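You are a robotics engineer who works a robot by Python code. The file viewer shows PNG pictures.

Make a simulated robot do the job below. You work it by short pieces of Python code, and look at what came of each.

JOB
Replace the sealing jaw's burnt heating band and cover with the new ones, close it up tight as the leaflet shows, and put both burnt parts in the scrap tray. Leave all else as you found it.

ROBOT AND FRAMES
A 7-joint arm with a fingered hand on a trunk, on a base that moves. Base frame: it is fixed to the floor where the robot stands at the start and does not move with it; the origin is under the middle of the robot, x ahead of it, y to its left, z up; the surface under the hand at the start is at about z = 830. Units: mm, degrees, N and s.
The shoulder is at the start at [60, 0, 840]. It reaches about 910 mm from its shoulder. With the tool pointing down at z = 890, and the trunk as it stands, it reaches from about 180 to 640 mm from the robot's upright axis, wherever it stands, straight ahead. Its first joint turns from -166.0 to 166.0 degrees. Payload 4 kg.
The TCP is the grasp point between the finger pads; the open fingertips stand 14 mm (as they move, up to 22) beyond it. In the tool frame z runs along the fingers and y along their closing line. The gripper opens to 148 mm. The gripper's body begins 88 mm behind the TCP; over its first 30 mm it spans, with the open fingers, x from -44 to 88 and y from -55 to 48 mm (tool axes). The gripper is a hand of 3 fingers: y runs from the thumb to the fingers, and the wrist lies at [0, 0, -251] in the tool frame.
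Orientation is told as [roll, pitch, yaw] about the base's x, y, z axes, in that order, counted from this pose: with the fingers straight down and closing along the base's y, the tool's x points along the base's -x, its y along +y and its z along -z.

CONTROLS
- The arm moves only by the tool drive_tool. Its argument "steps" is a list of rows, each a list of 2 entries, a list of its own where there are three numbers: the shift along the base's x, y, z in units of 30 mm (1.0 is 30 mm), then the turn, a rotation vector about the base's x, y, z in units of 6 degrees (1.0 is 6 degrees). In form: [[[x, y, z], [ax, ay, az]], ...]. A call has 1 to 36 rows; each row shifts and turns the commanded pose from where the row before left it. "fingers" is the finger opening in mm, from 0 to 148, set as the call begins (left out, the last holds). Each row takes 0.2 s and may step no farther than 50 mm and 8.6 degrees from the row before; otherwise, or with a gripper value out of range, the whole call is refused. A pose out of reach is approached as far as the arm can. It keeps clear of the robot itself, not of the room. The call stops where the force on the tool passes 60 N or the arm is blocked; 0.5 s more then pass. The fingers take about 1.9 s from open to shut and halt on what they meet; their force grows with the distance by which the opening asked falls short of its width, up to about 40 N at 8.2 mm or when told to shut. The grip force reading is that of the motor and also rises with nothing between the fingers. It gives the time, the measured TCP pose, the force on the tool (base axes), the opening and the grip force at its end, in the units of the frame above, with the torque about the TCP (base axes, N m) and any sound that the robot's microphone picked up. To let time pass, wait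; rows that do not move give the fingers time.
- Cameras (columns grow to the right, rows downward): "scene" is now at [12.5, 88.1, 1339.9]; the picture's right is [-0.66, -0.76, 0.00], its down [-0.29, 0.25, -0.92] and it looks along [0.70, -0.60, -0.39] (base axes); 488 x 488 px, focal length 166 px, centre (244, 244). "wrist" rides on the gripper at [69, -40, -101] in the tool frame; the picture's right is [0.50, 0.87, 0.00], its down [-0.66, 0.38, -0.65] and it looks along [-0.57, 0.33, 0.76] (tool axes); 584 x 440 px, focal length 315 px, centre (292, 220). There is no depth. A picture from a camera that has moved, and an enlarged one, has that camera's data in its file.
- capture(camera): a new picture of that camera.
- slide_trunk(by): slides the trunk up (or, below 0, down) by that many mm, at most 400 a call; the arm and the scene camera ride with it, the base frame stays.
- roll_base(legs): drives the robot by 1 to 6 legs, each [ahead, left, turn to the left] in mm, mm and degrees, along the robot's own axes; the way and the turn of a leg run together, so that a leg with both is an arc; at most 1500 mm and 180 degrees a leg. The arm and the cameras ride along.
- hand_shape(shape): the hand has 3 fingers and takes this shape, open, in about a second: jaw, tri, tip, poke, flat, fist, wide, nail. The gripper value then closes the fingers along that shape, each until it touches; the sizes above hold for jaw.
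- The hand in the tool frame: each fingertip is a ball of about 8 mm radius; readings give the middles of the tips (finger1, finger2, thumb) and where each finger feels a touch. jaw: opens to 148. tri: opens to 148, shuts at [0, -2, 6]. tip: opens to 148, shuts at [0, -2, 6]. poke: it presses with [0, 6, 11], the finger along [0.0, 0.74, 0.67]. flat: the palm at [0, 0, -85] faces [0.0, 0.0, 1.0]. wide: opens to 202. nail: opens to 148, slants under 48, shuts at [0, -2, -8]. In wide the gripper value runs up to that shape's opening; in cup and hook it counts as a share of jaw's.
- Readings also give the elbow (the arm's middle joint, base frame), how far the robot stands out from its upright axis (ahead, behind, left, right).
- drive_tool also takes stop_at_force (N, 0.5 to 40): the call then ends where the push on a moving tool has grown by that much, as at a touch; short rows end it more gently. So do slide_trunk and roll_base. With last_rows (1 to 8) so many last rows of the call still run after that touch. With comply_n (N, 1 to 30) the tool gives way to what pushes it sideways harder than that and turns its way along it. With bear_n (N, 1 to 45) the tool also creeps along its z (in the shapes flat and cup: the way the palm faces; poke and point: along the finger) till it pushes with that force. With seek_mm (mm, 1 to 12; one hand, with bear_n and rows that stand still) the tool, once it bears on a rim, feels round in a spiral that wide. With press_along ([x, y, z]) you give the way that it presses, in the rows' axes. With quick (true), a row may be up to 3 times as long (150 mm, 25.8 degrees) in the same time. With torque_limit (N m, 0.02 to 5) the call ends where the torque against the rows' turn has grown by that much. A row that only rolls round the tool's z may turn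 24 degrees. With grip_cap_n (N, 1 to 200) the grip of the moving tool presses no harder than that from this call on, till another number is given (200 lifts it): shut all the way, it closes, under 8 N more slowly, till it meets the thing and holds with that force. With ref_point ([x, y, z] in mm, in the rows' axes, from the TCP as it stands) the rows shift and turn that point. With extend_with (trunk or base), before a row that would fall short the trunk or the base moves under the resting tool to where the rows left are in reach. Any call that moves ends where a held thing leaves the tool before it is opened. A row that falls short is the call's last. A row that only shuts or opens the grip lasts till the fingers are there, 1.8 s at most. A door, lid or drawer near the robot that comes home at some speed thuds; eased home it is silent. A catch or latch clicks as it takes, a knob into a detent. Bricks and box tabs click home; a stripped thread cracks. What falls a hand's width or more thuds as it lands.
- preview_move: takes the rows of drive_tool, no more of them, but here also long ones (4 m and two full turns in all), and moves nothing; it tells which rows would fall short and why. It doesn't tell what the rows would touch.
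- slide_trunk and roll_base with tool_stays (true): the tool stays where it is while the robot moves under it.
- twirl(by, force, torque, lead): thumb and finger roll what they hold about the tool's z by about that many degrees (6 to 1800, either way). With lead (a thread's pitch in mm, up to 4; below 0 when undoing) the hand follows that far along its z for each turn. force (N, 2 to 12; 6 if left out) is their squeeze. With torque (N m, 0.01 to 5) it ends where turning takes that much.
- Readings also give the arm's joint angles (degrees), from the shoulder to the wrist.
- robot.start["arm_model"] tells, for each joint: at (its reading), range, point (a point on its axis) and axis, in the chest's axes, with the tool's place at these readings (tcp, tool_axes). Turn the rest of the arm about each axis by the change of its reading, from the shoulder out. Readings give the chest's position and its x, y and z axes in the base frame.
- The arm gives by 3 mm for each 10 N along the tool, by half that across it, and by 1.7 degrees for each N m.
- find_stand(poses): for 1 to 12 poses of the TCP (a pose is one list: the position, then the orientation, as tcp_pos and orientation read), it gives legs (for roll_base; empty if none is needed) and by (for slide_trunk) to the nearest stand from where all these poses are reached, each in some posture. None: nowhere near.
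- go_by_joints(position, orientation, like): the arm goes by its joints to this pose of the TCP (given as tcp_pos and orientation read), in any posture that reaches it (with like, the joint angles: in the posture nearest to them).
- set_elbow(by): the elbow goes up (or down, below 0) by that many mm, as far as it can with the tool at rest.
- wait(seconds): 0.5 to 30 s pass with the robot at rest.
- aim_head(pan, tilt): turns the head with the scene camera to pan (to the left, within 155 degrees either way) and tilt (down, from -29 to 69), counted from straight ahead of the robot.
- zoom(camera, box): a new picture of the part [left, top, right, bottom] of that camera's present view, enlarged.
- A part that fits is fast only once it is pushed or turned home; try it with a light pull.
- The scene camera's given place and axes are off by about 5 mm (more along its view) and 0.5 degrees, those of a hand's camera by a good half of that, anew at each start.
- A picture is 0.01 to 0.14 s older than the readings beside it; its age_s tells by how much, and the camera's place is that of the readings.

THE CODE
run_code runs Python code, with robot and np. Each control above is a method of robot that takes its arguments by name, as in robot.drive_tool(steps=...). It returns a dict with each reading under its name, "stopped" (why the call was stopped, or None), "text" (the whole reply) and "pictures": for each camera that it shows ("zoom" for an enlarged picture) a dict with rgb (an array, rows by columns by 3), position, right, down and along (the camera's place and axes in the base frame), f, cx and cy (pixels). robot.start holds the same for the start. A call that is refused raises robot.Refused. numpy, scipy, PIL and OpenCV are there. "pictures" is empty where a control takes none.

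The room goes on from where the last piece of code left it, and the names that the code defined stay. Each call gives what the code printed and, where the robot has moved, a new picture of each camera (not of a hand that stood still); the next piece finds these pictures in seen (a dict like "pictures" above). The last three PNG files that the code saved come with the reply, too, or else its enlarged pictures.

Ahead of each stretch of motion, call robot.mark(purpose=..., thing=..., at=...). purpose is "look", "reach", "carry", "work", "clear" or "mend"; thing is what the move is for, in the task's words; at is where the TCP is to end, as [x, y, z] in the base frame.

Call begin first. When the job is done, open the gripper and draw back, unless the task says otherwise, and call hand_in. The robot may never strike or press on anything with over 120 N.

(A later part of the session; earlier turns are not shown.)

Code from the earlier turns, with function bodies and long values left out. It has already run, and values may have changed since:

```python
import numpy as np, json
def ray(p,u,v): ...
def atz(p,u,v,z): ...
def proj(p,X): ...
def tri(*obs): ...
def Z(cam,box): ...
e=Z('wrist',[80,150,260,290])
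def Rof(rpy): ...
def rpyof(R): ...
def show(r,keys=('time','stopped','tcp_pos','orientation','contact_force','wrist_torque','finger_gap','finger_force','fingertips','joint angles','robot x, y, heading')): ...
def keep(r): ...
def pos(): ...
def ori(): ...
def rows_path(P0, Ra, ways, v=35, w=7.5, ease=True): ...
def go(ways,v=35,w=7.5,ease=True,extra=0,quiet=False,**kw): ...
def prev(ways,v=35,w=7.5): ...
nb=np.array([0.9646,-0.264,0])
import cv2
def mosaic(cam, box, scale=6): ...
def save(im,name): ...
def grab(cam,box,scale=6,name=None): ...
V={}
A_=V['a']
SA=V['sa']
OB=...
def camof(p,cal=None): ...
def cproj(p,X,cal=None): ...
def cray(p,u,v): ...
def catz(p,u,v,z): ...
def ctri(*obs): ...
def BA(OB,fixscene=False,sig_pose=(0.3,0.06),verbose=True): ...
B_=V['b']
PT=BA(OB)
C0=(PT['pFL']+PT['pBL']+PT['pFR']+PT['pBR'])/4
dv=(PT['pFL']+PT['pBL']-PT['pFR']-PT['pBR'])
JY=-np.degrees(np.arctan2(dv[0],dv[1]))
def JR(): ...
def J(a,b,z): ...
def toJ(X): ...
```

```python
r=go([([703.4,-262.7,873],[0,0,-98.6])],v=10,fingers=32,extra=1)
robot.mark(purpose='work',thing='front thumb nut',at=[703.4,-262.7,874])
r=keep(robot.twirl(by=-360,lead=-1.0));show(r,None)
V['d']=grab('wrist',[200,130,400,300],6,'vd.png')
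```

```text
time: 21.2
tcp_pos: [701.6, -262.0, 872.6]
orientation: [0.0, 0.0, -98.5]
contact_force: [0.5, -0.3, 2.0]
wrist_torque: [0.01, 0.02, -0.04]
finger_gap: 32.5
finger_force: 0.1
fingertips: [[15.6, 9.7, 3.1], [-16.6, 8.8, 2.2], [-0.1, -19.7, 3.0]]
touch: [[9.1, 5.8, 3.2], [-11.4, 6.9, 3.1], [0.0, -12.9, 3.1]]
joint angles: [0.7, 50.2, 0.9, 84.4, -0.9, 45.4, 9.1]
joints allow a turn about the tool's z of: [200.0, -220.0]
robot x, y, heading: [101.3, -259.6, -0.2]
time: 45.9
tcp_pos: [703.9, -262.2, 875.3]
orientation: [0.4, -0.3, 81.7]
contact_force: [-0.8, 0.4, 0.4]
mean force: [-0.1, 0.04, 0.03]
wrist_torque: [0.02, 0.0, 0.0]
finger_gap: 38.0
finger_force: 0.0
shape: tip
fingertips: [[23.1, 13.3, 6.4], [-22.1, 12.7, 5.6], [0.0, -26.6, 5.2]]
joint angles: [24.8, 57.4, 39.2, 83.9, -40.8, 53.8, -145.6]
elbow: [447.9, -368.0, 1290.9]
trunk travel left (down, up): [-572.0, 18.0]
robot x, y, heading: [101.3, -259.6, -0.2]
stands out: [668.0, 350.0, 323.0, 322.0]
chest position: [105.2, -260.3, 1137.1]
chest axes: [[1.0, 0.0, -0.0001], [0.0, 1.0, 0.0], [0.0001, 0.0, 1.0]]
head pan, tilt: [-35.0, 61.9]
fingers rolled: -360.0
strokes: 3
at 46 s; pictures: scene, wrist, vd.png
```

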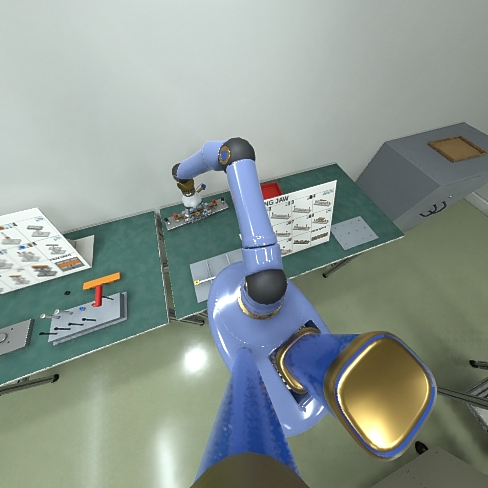

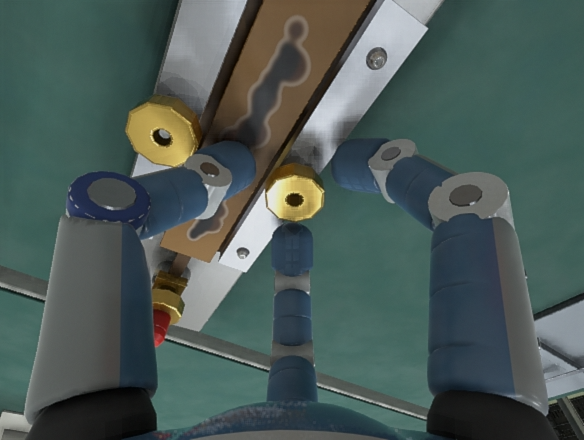

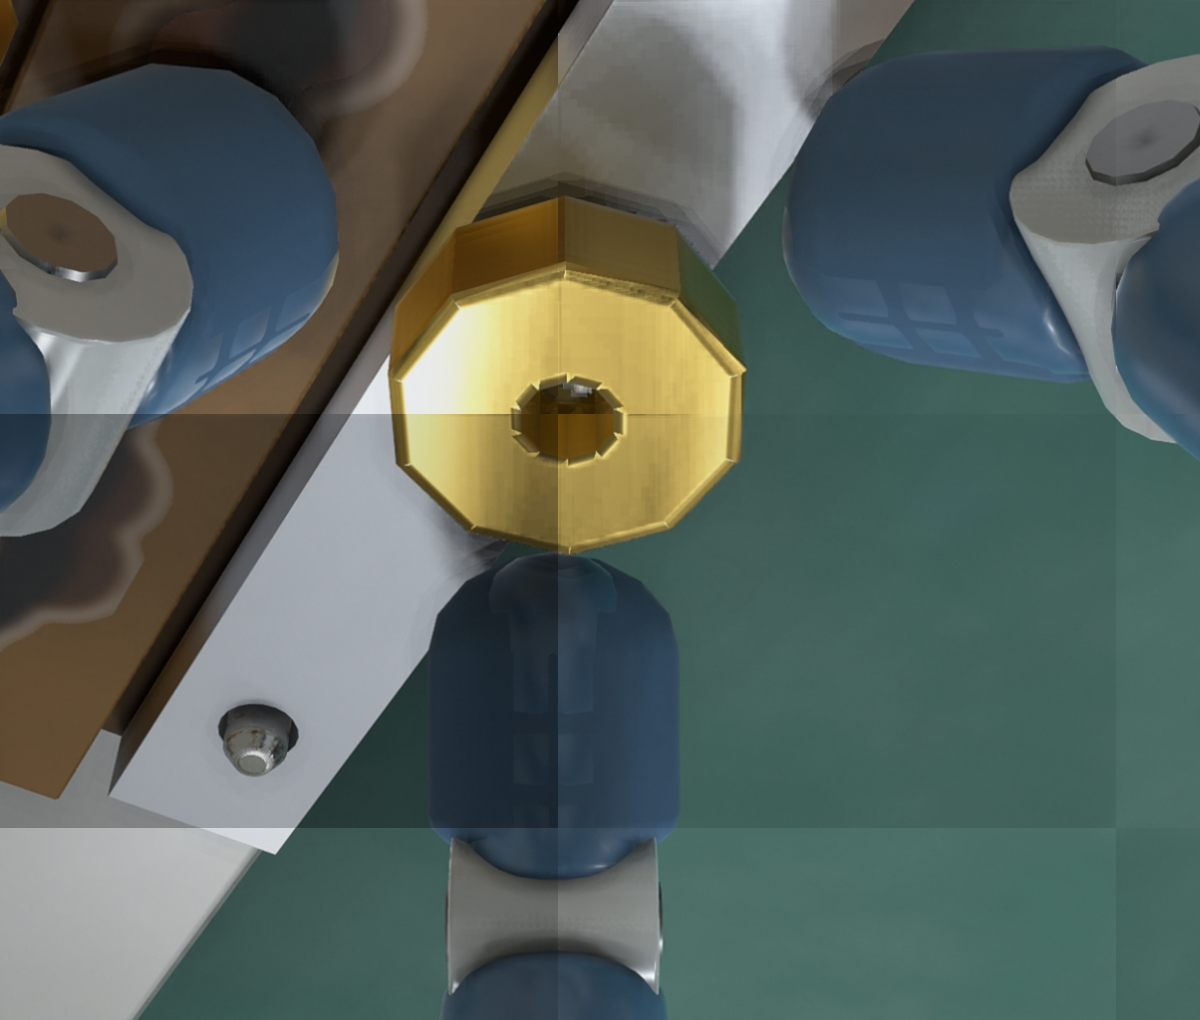

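```python
V['d2']=grab('wrist',[110,0,440,350],5,'vd2.png')
```

```text
at 46 s; pictures: vd2.png
```

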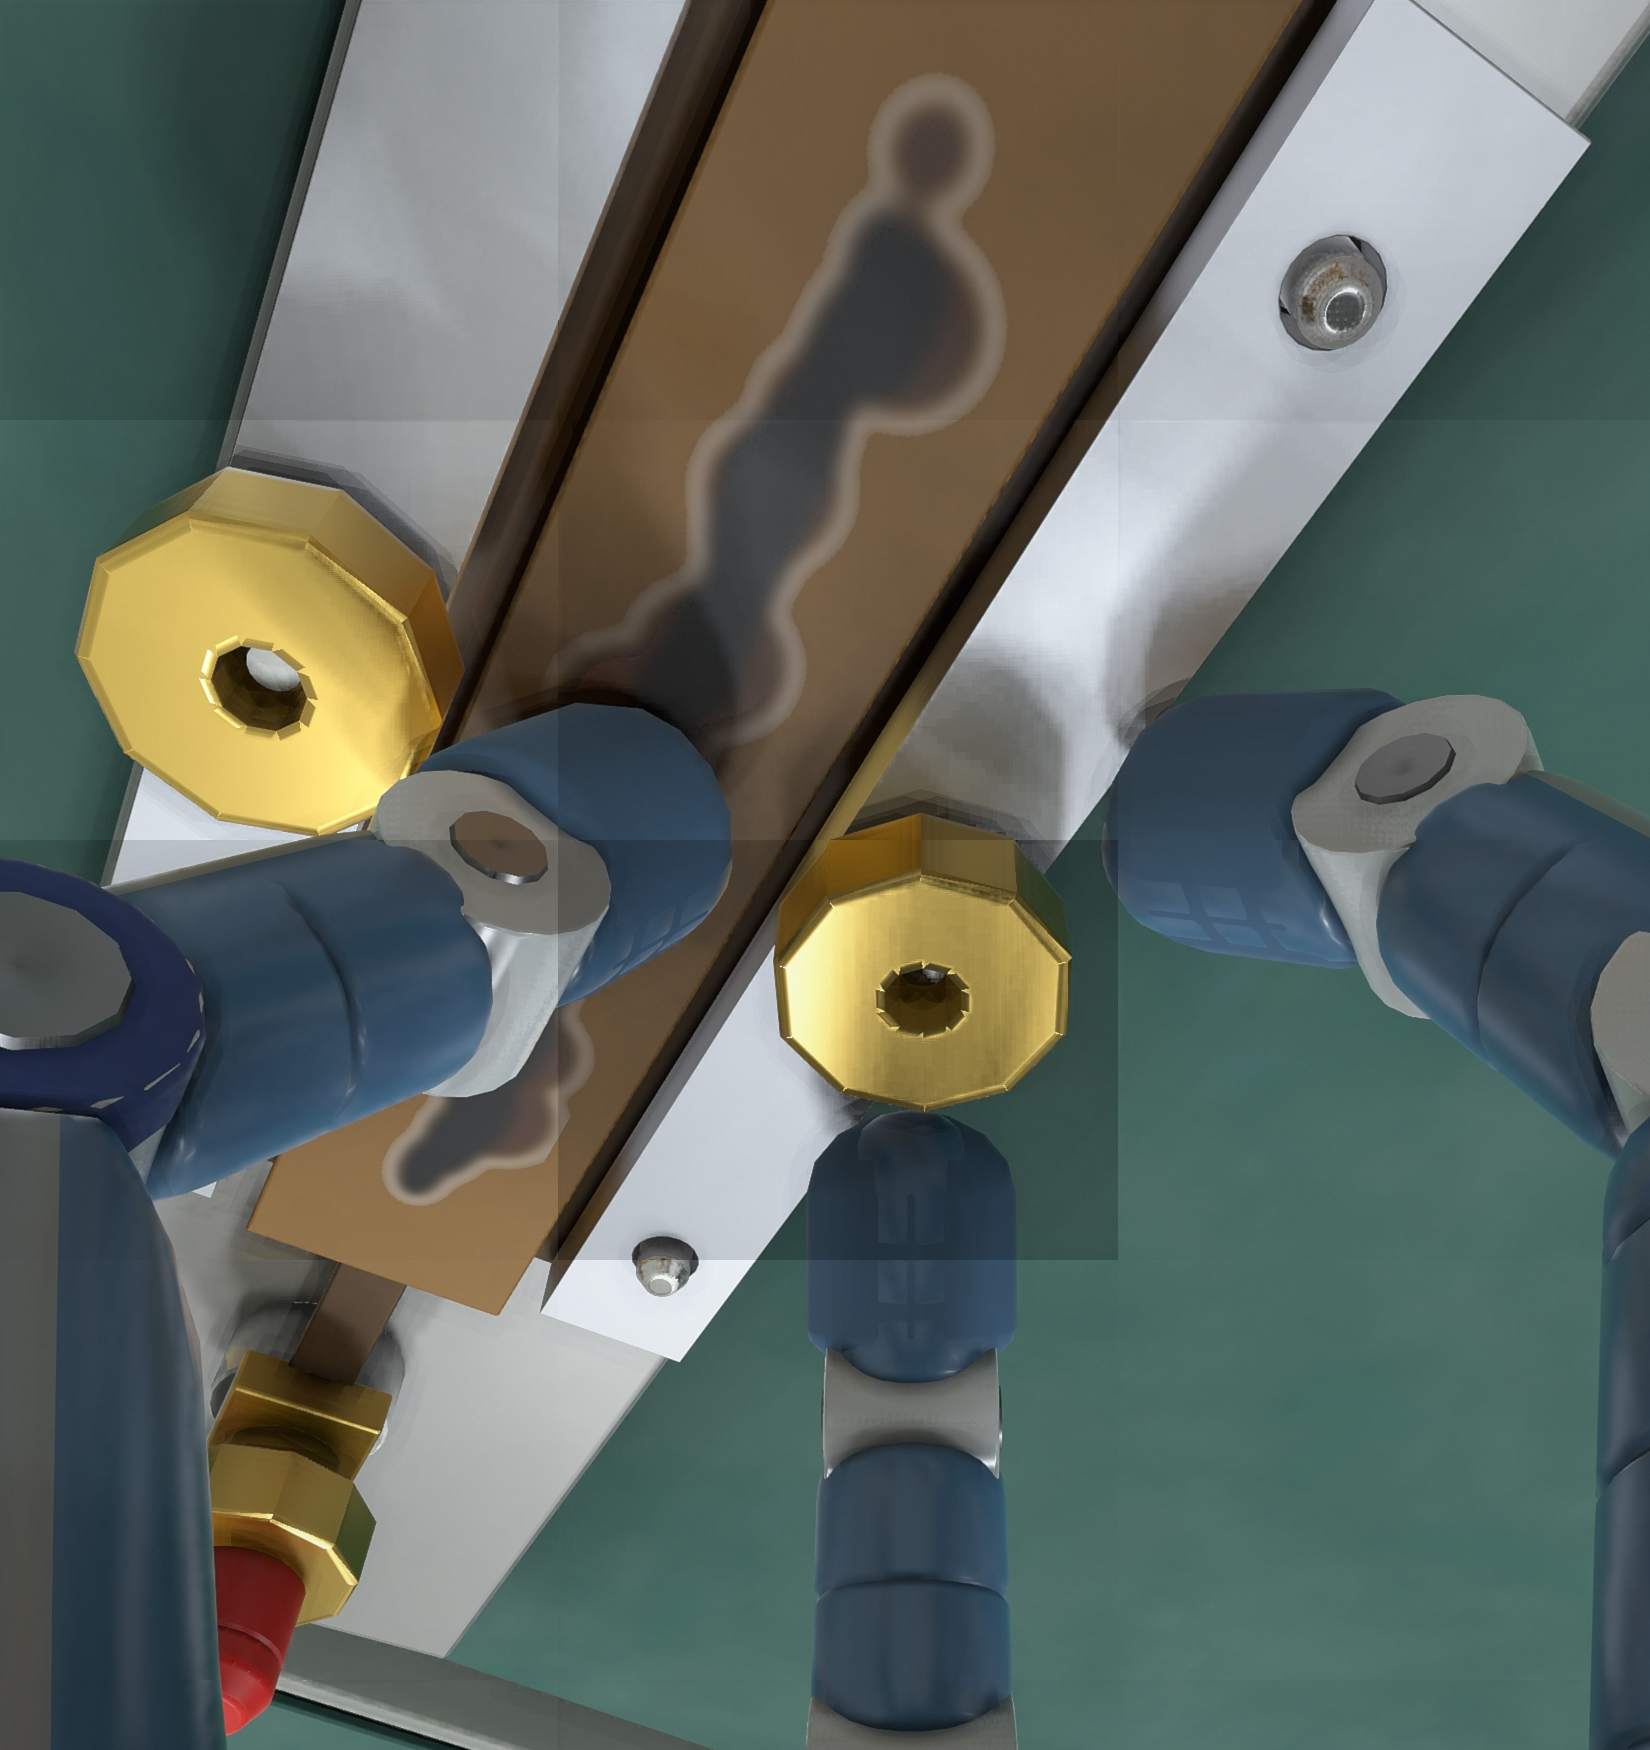

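```python
C_=V['c'];D_=V['d2']
for k,uv in dict(nutF=(573,424),pFR=(259,775),pBR=(762,959),sFRo=(113,809),sFRi=(279,867),covFR=(322,901)).items(): OB[k].append((C_,)+uv)
for k,uv in dict(pFR=(1345,311),pFL=(660,1286),nutB=(259,686),sFRo=(1590,143),covBL=(247,1228)).items(): OB[k].append((D_,)+uv)
OB['sFLi']=[(B_,1185,68),(D_,541,1312)]
OB['covFL']=[(B_,1233,103),(D_,498,1315)]
for k in ('bandFR','lugR','nutFc1','nutFc2'): OB.pop(k)
PT=BA(OB)
C0=(PT['pFL']+PT['pBL']+PT['pFR']+PT['pBR'])/4
dv=(PT['pFL']+PT['pBL']-PT['pFR']-PT['pBR']);JY=-np.degrees(np.arctan2(dv[0],dv[1]));print(C0,JY)
for k in PT: print(k,toJ(PT[k]))
def onaxis(p,u,v,X):
    o,d=cray(p,u,v);t=((np.array(X)-o)[:2]@d[:2])/(d[:2]@d[:2]);Y=o+t*d;return Y
print('nut now',onaxis(D_,923,999,PT['nutF']),'before',onaxis(C_,573,424,PT['nutF']))
```

```text
nutF [ 703.3 -263.7  870.6] [[0.7, -1.9], [0.5, -1.5], [1.0, -0.7], [1.1, 1.3], [-0.3, -0.1], [1.3, 0.3], [-1.2, 0.2]]
nutB [ 758.6 -271.8  871.5] [[0.8, -1.3], [0.1, 0.9], [-0.1, -0.6], [0.9, 1.4], [-0.5, 0.6], [-0.5, 0.1]]
pFL [ 711.5 -206.   859.2] [[0.1, 1.0], [0.7, -1.5], [2.9, -0.6], [0.3, -1.3], [-0.2, 0.3], [2.1, -0.3]]
pBL [ 766.7 -214.1  860. ] [[-0.5, 1.2], [0.5, -1.6], [1.1, 0.1], [-0.3, -0.9], [-1.0, -0.4]]
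pFR [ 694.6 -320.6  859.1] [[-0.4, 0.5], [-0.3, -1.2], [0.5, 2.5], [0.2, -0.8], [-0.4, -0.5], [-0.6, -0.6], [-0.4, 0.1]]
pBR [ 749.6 -328.   859.9] [[-0.9, 1.4], [0.1, -0.4], [-0.1, 0.6], [-0.5, -0.8], [0.8, -1.4], [-0.7, 0.2]]
capR [ 715.2 -374.1  894. ] [[-1.6, 0.5], [-0.8, -0.5], [1.4, -0.3], [-1.2, -0.1]]
capL [ 749.1 -160.3  891.1] [[0.1, 0.9], [-0.4, 0.5], [1.3, 0.2], [-0.3, 0.3], [-0.1, 0.6]]
sBL [ 776.6 -199.5  859.4] [[-0.1, 0.9], [0.1, 1.0], [0.0, -0.0], [0.7, -0.3]]
sBR [ 756.3 -345.7  855.6] [[0.5, -0.8], [0.0, 0.7], [-0.7, 0.2], [-0.6, 0.6], [0.6, 0.2]]
eyeL [380.8 -88.2 849.2] [[-0.0, 0.0], [0.0, 0.1]]
plFL [304.9 -50.5 836.4] [[-0.6, 0.2], [-0.3, -0.3], [0.9, -0.5]]
plBL [481.9 -98.7 834.9] [[-0.2, 0.2], [0.0, 0.4]]
eyeR [ 316.2 -293.7  853.7] [[0.0, -0.1], [-0.4, -0.4], [-0.1, -0.0]]
jawFL [724.2 -89.1 825.6] [[-0.1, -0.0], [0.2, 0.0]]
jawFLt [722.6 -89.2 840.8] [[-0.4, 0.4], [-0.8, -3.0], [-3.4, 0.4]]
blkL [ 756.9 -110.5  883.8] [[-0.0, 0.3], [-0.6, 0.4], [0.0, -0.0], [-0.6, 1.9], [0.5, -0.1]]
blkR [ 707.5 -423.2  885.8] [[0.0, 0.3], [0.3, 2.0], [-0.7, -0.1]]
covBL [ 755.9 -196.4  857.5] [[-1.1, 0.7], [0.8, -2.5], [0.3, -0.6], [-0.6, 0.2]]
covFR [ 705.9 -338.2  857.4] [[-1.6, 0.6], [1.9, 1.4], [-0.4, 1.0], [1.0, -0.9]]
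sBLi [ 761.3 -197.3  853.9] [[0.4, -0.6], [-0.3, 0.4]]
sFRo [ 683.5 -335.1  855.1] [[-0.7, -1.3], [-0.1, 0.6], [1.0, 0.0], [0.3, -0.0]]
sFRi [ 701.2 -338.5  854.4] [[-2.2, -0.5], [0.2, 0.5], [0.8, -0.1]]
flFR [ 683.2 -335.1  847.4] [[-0.2, -0.1], [0.2, 0.0]]
jawFRt [ 667.4 -433.6  845.3] [[0.1, 0.0], [-0.1, -0.0]]
sFLi [ 722.8 -191.5  855. ] [[-0.7, -0.2], [-1.0, 0.2]]
covFL [ 727.3 -192.1  857.3] [[0.8, 0.2], [1.2, -0.2]]
wrist [-0.05, 0.4, -3.0, -0.13, -0.26, 0.05] sd [0.35, 1.7, 1.89, 0.09, 0.08, 0.12]
scene [0.52, -0.09, -2.15, -0.06, -0.2, -0.17] [3.74, 3.33, 2.71, 0.22, 0.23, 0.15]
[ 730.6 -267.2  859.5] -8.460821297921433
nutF [-27.5  -0.6 870.6]
nutB [ 28.4  -0.4 871.5]
pFL [-27.9  57.7 859.2]
pBL [ 27.9  57.8 860. ]
pFR [-27.8 -58.1 859.1]
pBR [ 27.8 -57.4 859.9]
capR [   0.5 -108.   894. ]
capL [  2.6 108.4 891.1]
sBL [ 35.5  73.7 859.4]
sBR [ 37.  -73.9 855.6]
eyeL [-372.3  125.5  849.2]
plFL [-452.9  151.6  836.4]
plBL [-270.7  130.1  834.9]
eyeR [-406.   -87.2  853.7]
jawFL [-32.6 175.2 825.6]
jawFLt [-34.1 174.9 840.8]
blkL [  3.  158.9 883.8]
blkR [   0.1 -157.7  885.8]
covBL [ 14.7  73.7 857.5]
covFR [-13.9 -73.9 857.4]
sBLi [ 20.1  73.7 853.9]
sFRo [-36.6 -74.1 855.1]
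sFRi [-18.6 -74.9 854.4]
flFR [-36.9 -74.2 847.4]
jawFRt [ -38.1 -173.9  845.3]
sFLi [-18.8  73.7 855. ]
covFL [-14.3  73.8 857.3]
nut now [ 703.5 -263.6  872.5] before [ 703.4 -263.6  872.1]
at 46 s; pictures: none, as the robot has not moved
```

```python
import time;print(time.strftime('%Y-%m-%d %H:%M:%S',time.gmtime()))
robot.mark(purpose='work',thing='front thumb nut',at=[703.5,-263,880])
r=keep(robot.twirl(by=-1800,lead=-1.0));show(r,None)
V['e']=grab('wrist',[200,130,400,300],6,'ve.png')
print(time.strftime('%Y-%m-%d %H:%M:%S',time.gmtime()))
```

```text
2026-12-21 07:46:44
time: 117.6
tcp_pos: [705.6, -261.9, 876.1]
orientation: [0.6, -0.2, 102.3]
contact_force: [0.1, 0.3, -0.9]
mean force: [-0.2, -0.08, 0.16]
wrist_torque: [0.03, 0.0, -0.02]
finger_gap: 29.3
finger_force: 0.0
shape: tip
fingertips: [[20.4, 12.4, 6.7], [-19.8, 12.9, 6.3], [0.1, -22.8, 6.0]]
joint angles: [25.4, 58.0, 40.9, 83.5, -42.5, 55.3, -165.1]
elbow: [447.3, -368.4, 1291.6]
trunk travel left (down, up): [-572.0, 18.0]
robot x, y, heading: [101.3, -259.6, -0.2]
stands out: [676.0, 350.0, 323.0, 322.0]
chest position: [105.2, -260.3, 1137.1]
chest axes: [[1.0, 0.0, -0.0001], [0.0, 1.0, 0.0], [0.0001, 0.0, 1.0]]
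head pan, tilt: [-35.0, 61.9]
fingers rolled: -920.0
strokes: 6
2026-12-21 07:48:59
at 118 s; pictures: scene, wrist, ve.png
```

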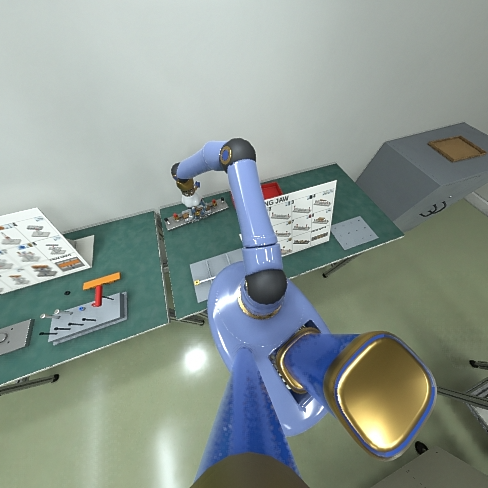

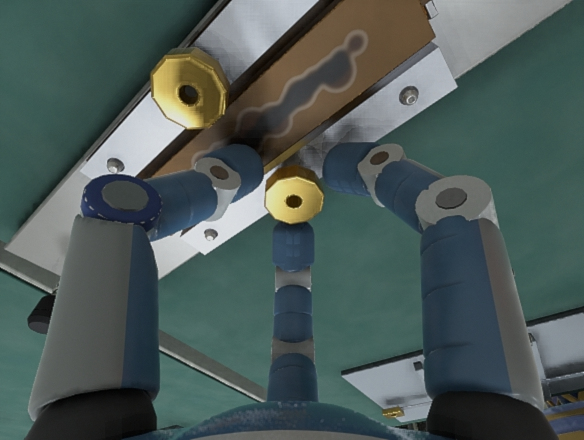

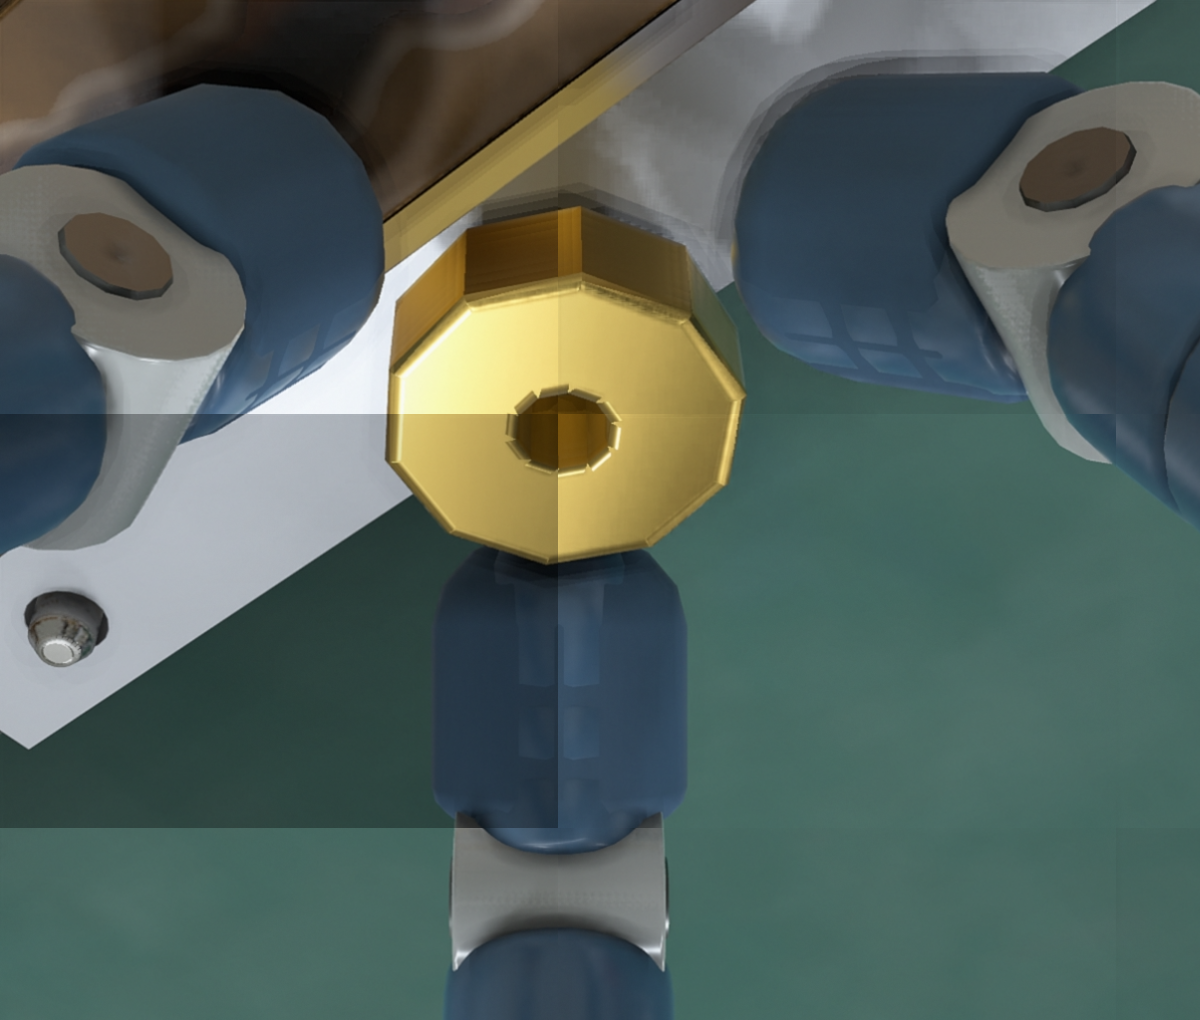

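```python
print(r['stopped'],[k for k in r])
E_=V['e']
print('nut now',onaxis(E_,563,430,PT['nutF']),'pin FL',onaxis(E_,57,651,PT['pFL']),PT['pFL'],cproj(E_,PT['pFL']))
print('pins in d2',onaxis(D_,660,1286,PT['pFL']),'pins in c',onaxis(C_,259,775,PT['pFR']),PT['pFR'])
```

```text
None ['stopped', 'text', 'time', 'tcp_pos', 'orientation', 'contact_force', 'mean force', 'wrist_torque', 'finger_gap', 'finger_force', 'shape', 'fingertips', 'joint angles', 'elbow', 'trunk travel left (down, up)', 'robot x, y, heading', 'stands out', 'chest position', 'chest axes', 'head pan, tilt', 'fingers rolled', 'strokes', 'pictures']
nut now [ 704.7 -262.4  875.2] pin FL [ 713.3 -205.3  859.8] [ 711.5 -206.   859.2] [ 79.7 651.7]
pins in d2 [ 711.9 -205.9  859.2] pins in c [ 694.7 -320.6  860.4] [ 694.6 -320.6  859.1]
at 118 s; pictures: none, as the robot has not moved
```

```python
V['sb']=grab('scene',[158,170,240,235],6)
SB=V['sb'];print(SA['position'],SB['position'],SA['along'].tolist(),SB['along'].tolist())
im=np.hstack([cv2.resize(SA['rgb'][230:390,0:200],None,fx=4,fy=4,interpolation=cv2.INTER_CUBIC),cv2.resize(SB['rgb'][230:390,0:200],None,fx=4,fy=4,interpolation=cv2.INTER_CUBIC)]);save(im,'cmp.png')
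def shift(a,b,box):
    l,t,rr,bb=box;A=cv2.cvtColor(a[t:bb,l:rr],cv2.COLOR_RGB2GRAY).astype(np.float32);B=cv2.cvtColor(b[t:bb,l:rr],cv2.COLOR_RGB2GRAY).astype(np.float32)
    w=np.eye(2,3,dtype=np.float32);cc,w=cv2.findTransformECC(A,B,w,cv2.MOTION_TRANSLATION);return w[:,2].round(2).tolist(),round(cc,3)
print('jaw left',shift(SA['rgb'],SB['rgb'],(30,280,130,375)),'bench corner',shift(SA['rgb'],SB['rgb'],(0,215,30,300)))
V['e2']=grab('wrist',[60,0,480,270],4,'ve2.png')
```

```text
[  99.5 -148.5 1579.1] [  99.6 -148.4 1579.1] [0.3853, -0.2701, -0.8824] [0.3852, -0.2702, -0.8824]
jaw left ([-0.019999999552965164, -0.019999999552965164], 0.999) bench corner ([0.019999999552965164, -0.03999999910593033], 0.999)
at 118 s; pictures: cmp.png, ve2.png
```

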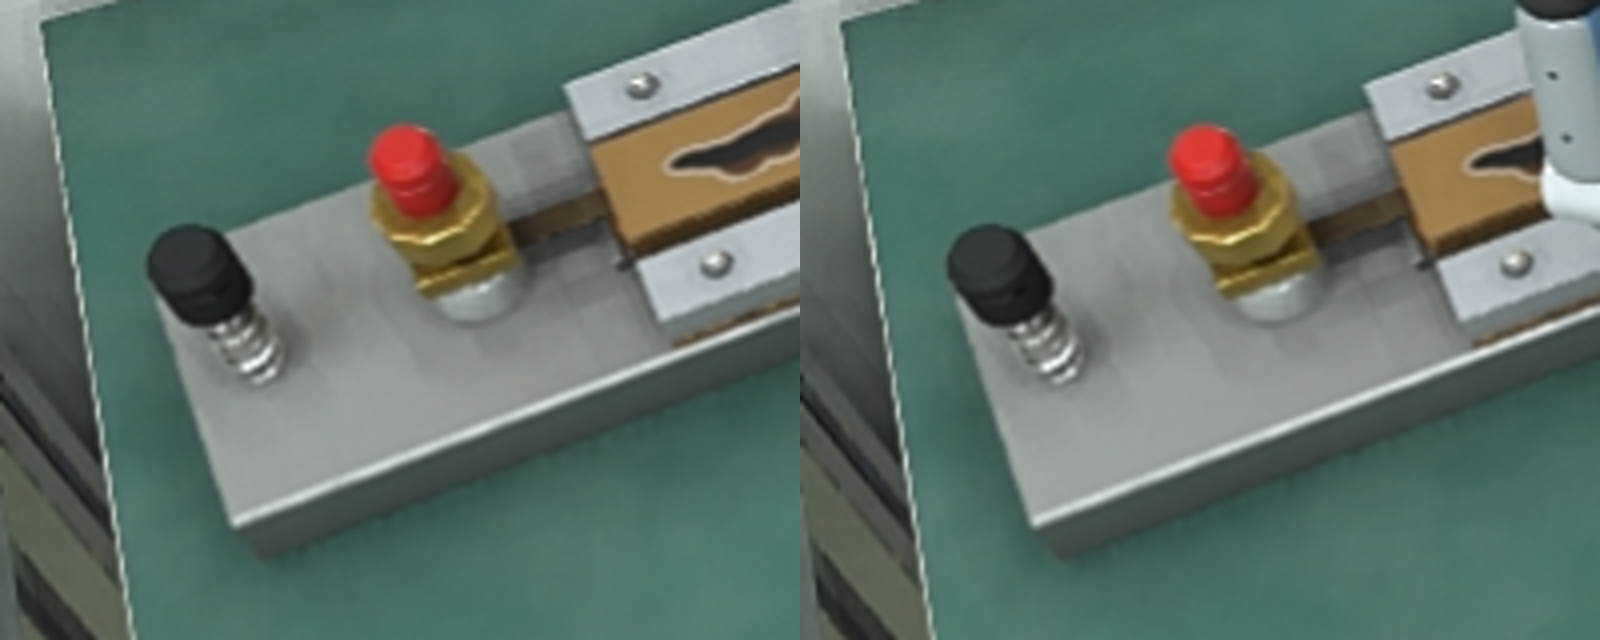

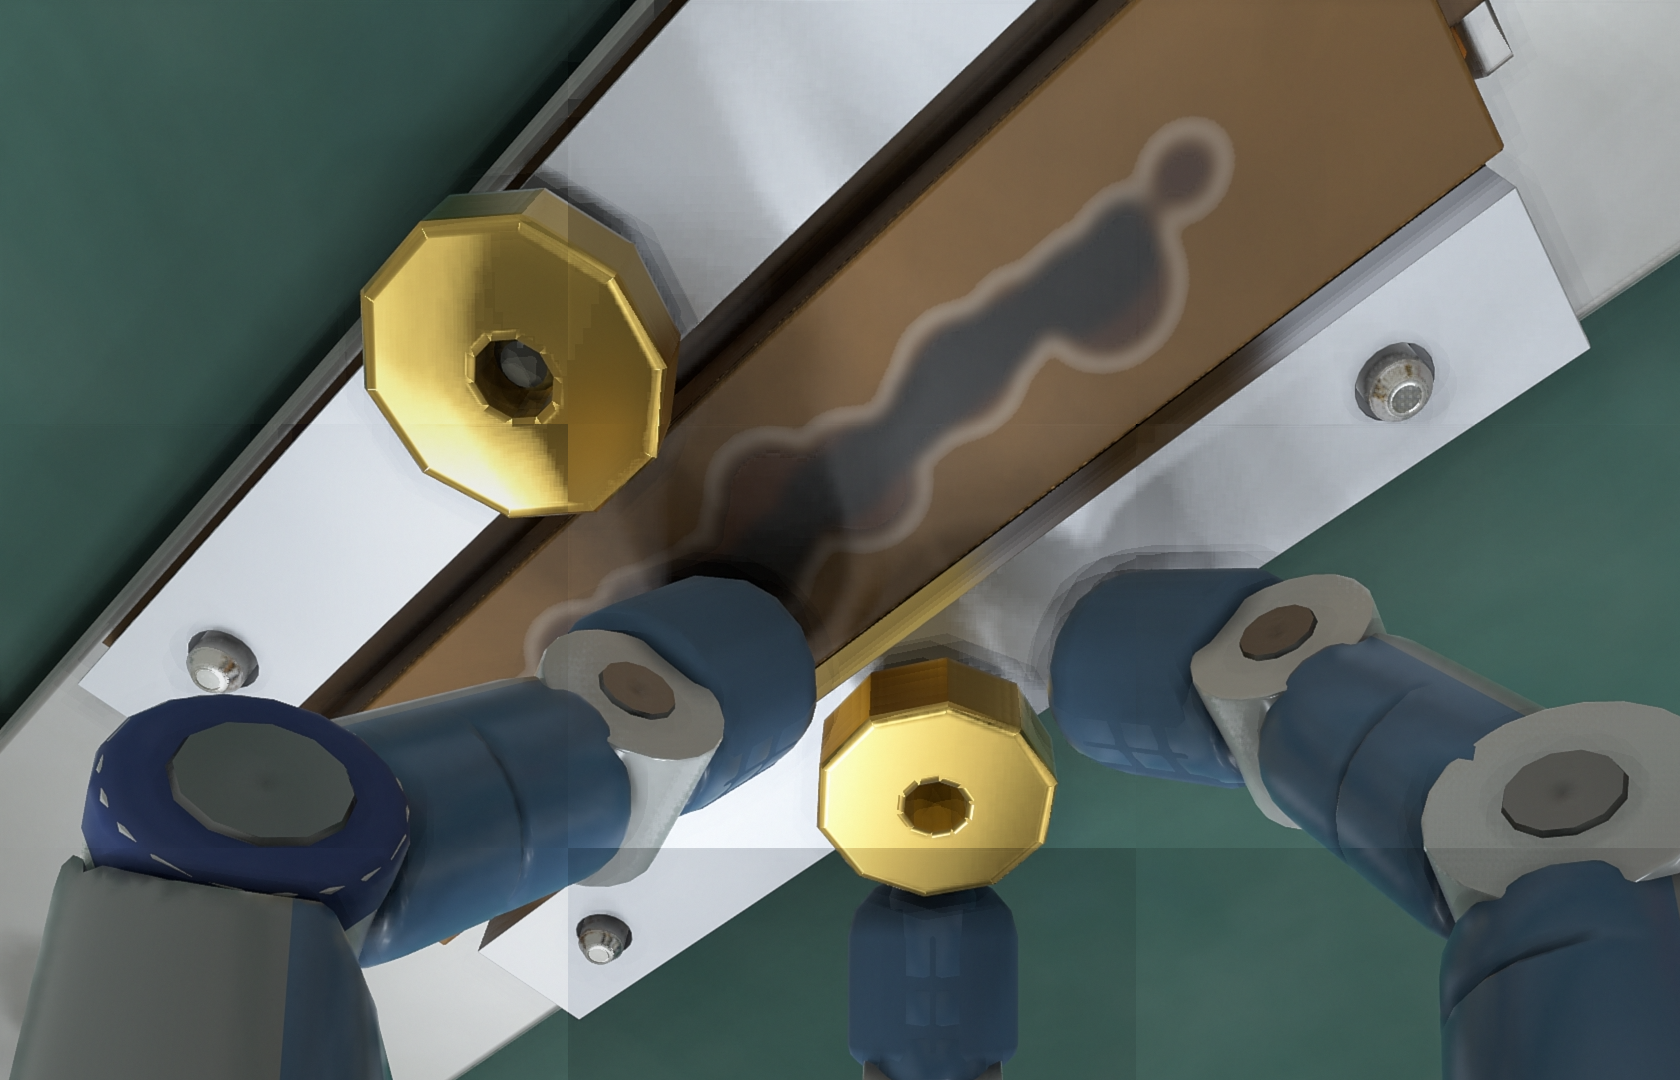

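```python
robot.mark(purpose='work',thing='front thumb nut',at=[704.5,-262.5,882])
r=keep(robot.twirl(by=-1800,lead=-1.0));show(r);print(r['elbow'])
V['f']=grab('wrist',[200,130,400,300],4,'vf.png')
```

```text
time: 147.4
tcp_pos: [703.2, -263.4, 881.3]
orientation: [0.4, 0.2, 92.6]
contact_force: [0.5, 0.6, -0.3]
wrist_torque: [0.01, 0.01, 0.02]
finger_gap: 20.0
finger_force: 5.9
fingertips: [[15.8, 8.7, 5.6], [-15.6, 9.5, 6.8], [-0.6, -18.0, 5.8]]
touch: [[12.2, 5.7, 5.5], [-9.9, 7.7, 6.3], [0.8, -12.1, 6.8]]
joint angles: [24.4, 56.5, 38.9, 83.8, -40.1, 54.6, -156.7]
robot x, y, heading: [101.3, -259.6, -0.2]
fingers rolled: -350.0
strokes: 3
stopped: it has come off its thread and is still held
[444.0, -363.6, 1301.2]
at 147 s; pictures: scene, wrist, vf.png
```

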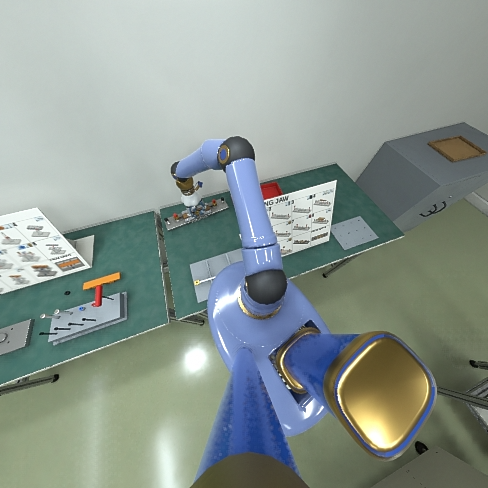

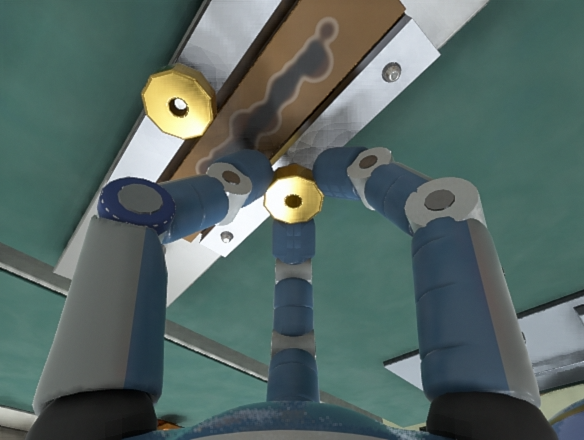

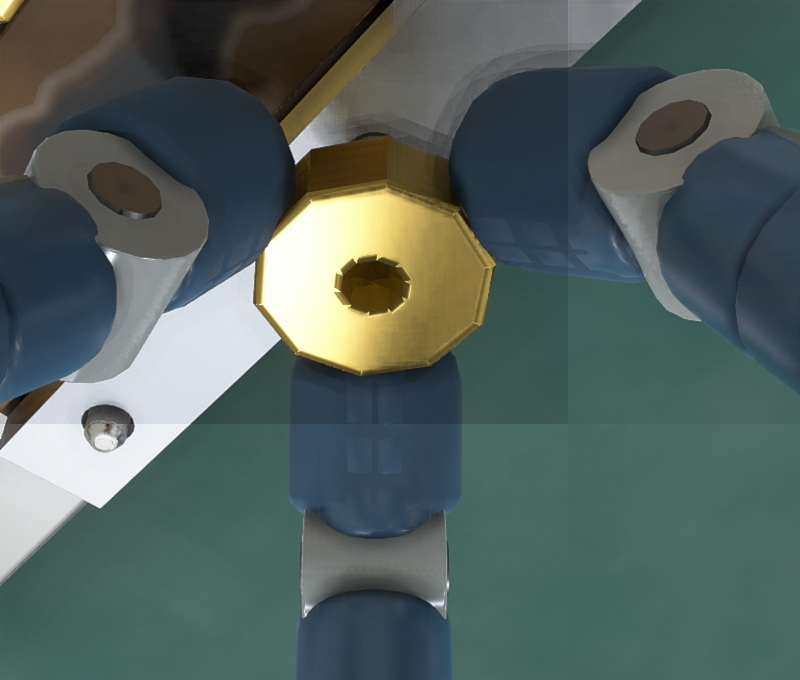

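```python
for p,u,v in [(A_,587,1297),(A_,1400,622),(A_,1065,893),(e,406,366),(e,70,183),(SA,12,235),(SA,280,165)]:
    X=catz(p,u,v,831);print(X,toJ(X),X@nb)
for k,X in dict(nutB=PT['nutB'],capL=PT['capL'],capR=PT['capR']).items(): print(k,X@nb)
print('camera body',[ (np.array(catz(SA,u,v,1085))-SA['tcp']).round() for u,v in [(42,132),(60,153),(88,135),(70,113)]])
z=Z('scene',[150,195,200,245])
```

```text
[ 798.8 -446.9  831. ] [  93.9 -167.8  831. ] 888.5083649665493
[ 857.4 -239.6  831. ] [121.4  45.9 831. ] 890.3072308718868
[ 837.  -306.8  831. ] [111.1 -23.6 831. ] 888.4051521141974
[ 887.7 -106.8  831. ] [131.8 181.7 831. ] 884.4504609505753
[ 814.9 -392.4  831. ] [ 101.8 -111.4  831. ] 889.6497865619593
[ 891.1 -106.8  831. ] [135.1 182.3 831. ] 887.7017544042811
[ 822.8 -361.5  831. ] [105.1 -79.7 831. ] 889.0858627362272
nutB 803.5297667805013
capL 764.9331269933361
capR 788.6393341749272
camera body [array([ -5.,  95., 101.]), array([-30.,  92., 101.]), array([-26.,  70., 101.]), array([  0.,  72., 101.])]
at 147 s; pictures: 182_zoom.png
```

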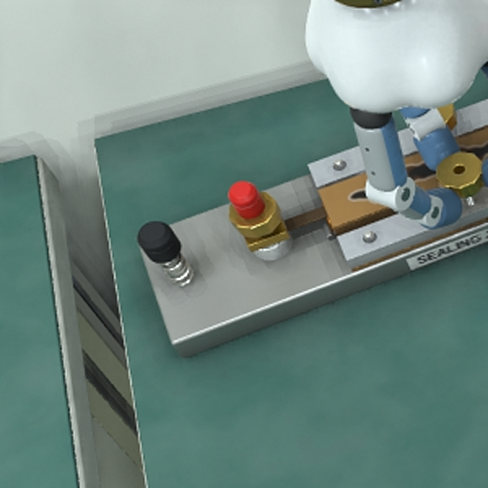

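```python
def Y(y): return [0,0,y]
def down(z,f=2.5,step=1.5,**kw):
    p=pos();n=int(np.ceil((p[2]-z)/step))
    r=keep(robot.drive_tool(steps=[[[0,0,(z-p[2])/n/30],[0,0,0]]]*n,stop_at_force=f,**kw));show(r);return r
PK={'nutF':J(-95,30,0),'nutB':J(-95,-30,0),'nutL':J(-95,90,0),'nutR':J(-95,-90,0),'capL':J(-95,150,0),'capR':J(-95,-150,0)}
p=pos();t=PK['nutF']
robot.mark(purpose='carry',thing='front thumb nut',at=[t[0],t[1],849])
r=go([([p[0],p[1],p[2]+14],ori())],v=5,stop_at_force=6)
V['g']=grab('wrist',[200,110,400,300],4,'vg.png')
```

```text
time: 148.7
tcp_pos: [703.3, -263.3, 897.0]
orientation: [0.4, 0.2, 92.6]
contact_force: [0.0, 0.2, 0.1]
wrist_torque: [0.05, -0.02, 0.0]
finger_gap: 20.0
finger_force: 27.9
fingertips: [[15.2, 10.6, 6.0], [-14.3, 4.1, 4.8], [-0.2, -14.1, 4.5]]
touch: [[12.6, 8.5, 6.0], [-10.2, 3.0, 5.0], [0.9, -8.6, 3.6]]
joint angles: [24.8, 55.0, 39.7, 83.9, -39.3, 55.9, -157.1]
joints allow a turn about the tool's z of: [360.0, -20.0]
robot x, y, heading: [101.3, -259.6, -0.2]
at 149 s; pictures: scene, wrist, vg.png
```

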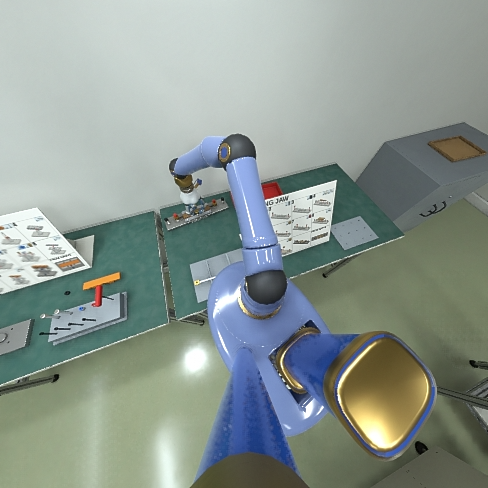

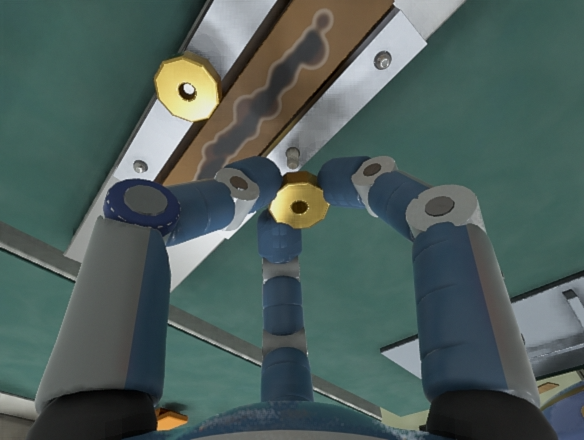

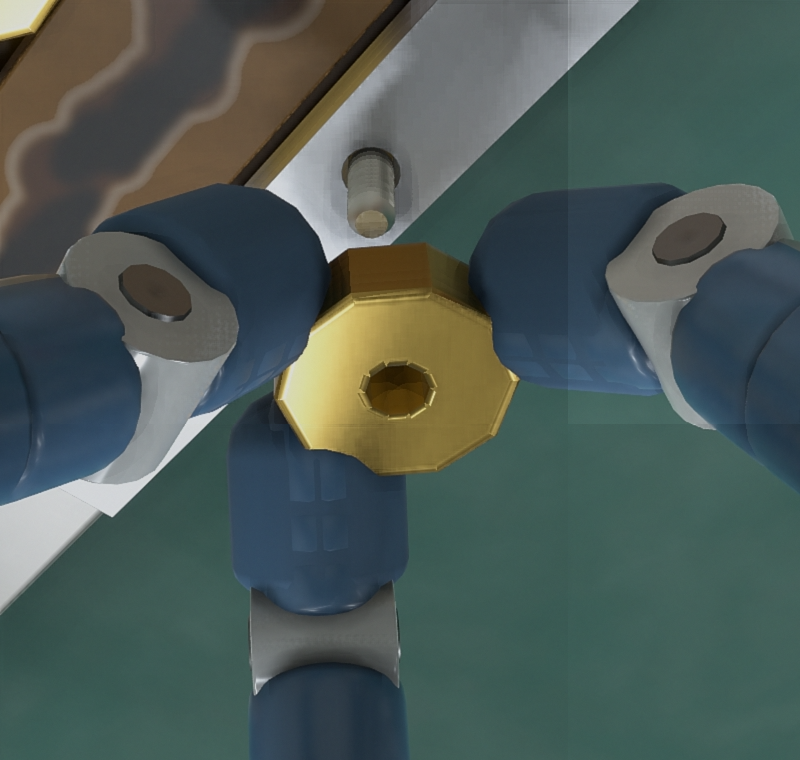

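```python
t=PK['nutF'];p=pos()
r=go([([p[0]-45,p[1]+20,900],Y(30)),([t[0],t[1],872],Y(-25)),([t[0],t[1],858],Y(-35))],v=25,w=8,grip_cap_n=10)
r=down(840,f=2.5)
V['h']=grab('wrist',[200,110,400,300],4,'vh.png')
```

```text
time: 149.7
tcp_pos: [700.5, -259.7, 897.4]
orientation: [0.5, 0.0, 88.4]
contact_force: [0.3, 1.2, 0.5]
wrist_torque: [0.03, -0.03, 0.01]
finger_gap: 0.1
finger_force: 4.5
fingertips: [[8.8, 3.7, 6.6], [-4.7, 5.8, 5.8], [0.1, -6.9, 7.0]]
joint angles: [24.5, 54.3, 38.9, 84.8, -38.4, 55.2, -153.1]
joints allow a turn about the tool's z of: [360.0, -30.0]
robot x, y, heading: [101.3, -259.6, -0.2]
stopped in row 3: the held thing left the tool; the commanded pose is now the measured one
Traceback (most recent call last):
  File "code33", line 4, in <module>
    r=down(840,f=2.5)
  File "code32", line 5, in down
    r=keep(robot.drive_tool(steps=[[[0,0,(z-p[2])/n/30],[0,0,0]]]*n,stop_at_force=f,**kw));show(r);return r
           ~~~~~~~~~~~~~~~~^^^^^^^^^^^^^^^^^^^^^^^^^^^^^^^^^^^^^^^^^^^^^^^^^^^^^^^^^^^^^^
Refused: the rows must be a list of 1 to 36 entries
at 150 s; pictures: scene, wrist
```

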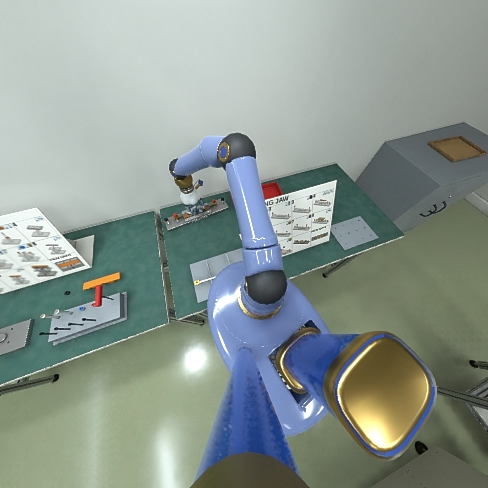

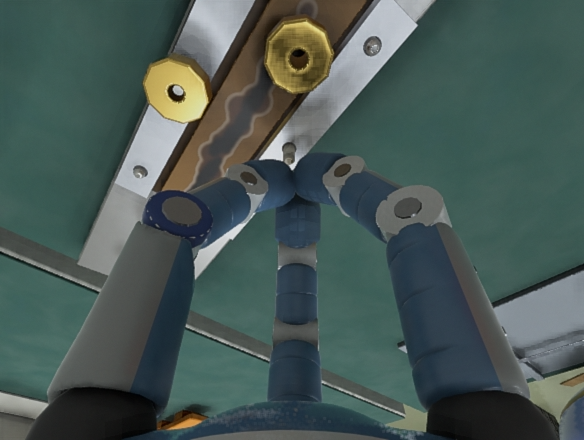

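```python
V['h']=grab('wrist',[130,0,420,200],5,'vh.png')
V['sc']=grab('scene',[158,170,240,235],6,'sc.png')
```

```text
at 150 s; pictures: vh.png, sc.png
```

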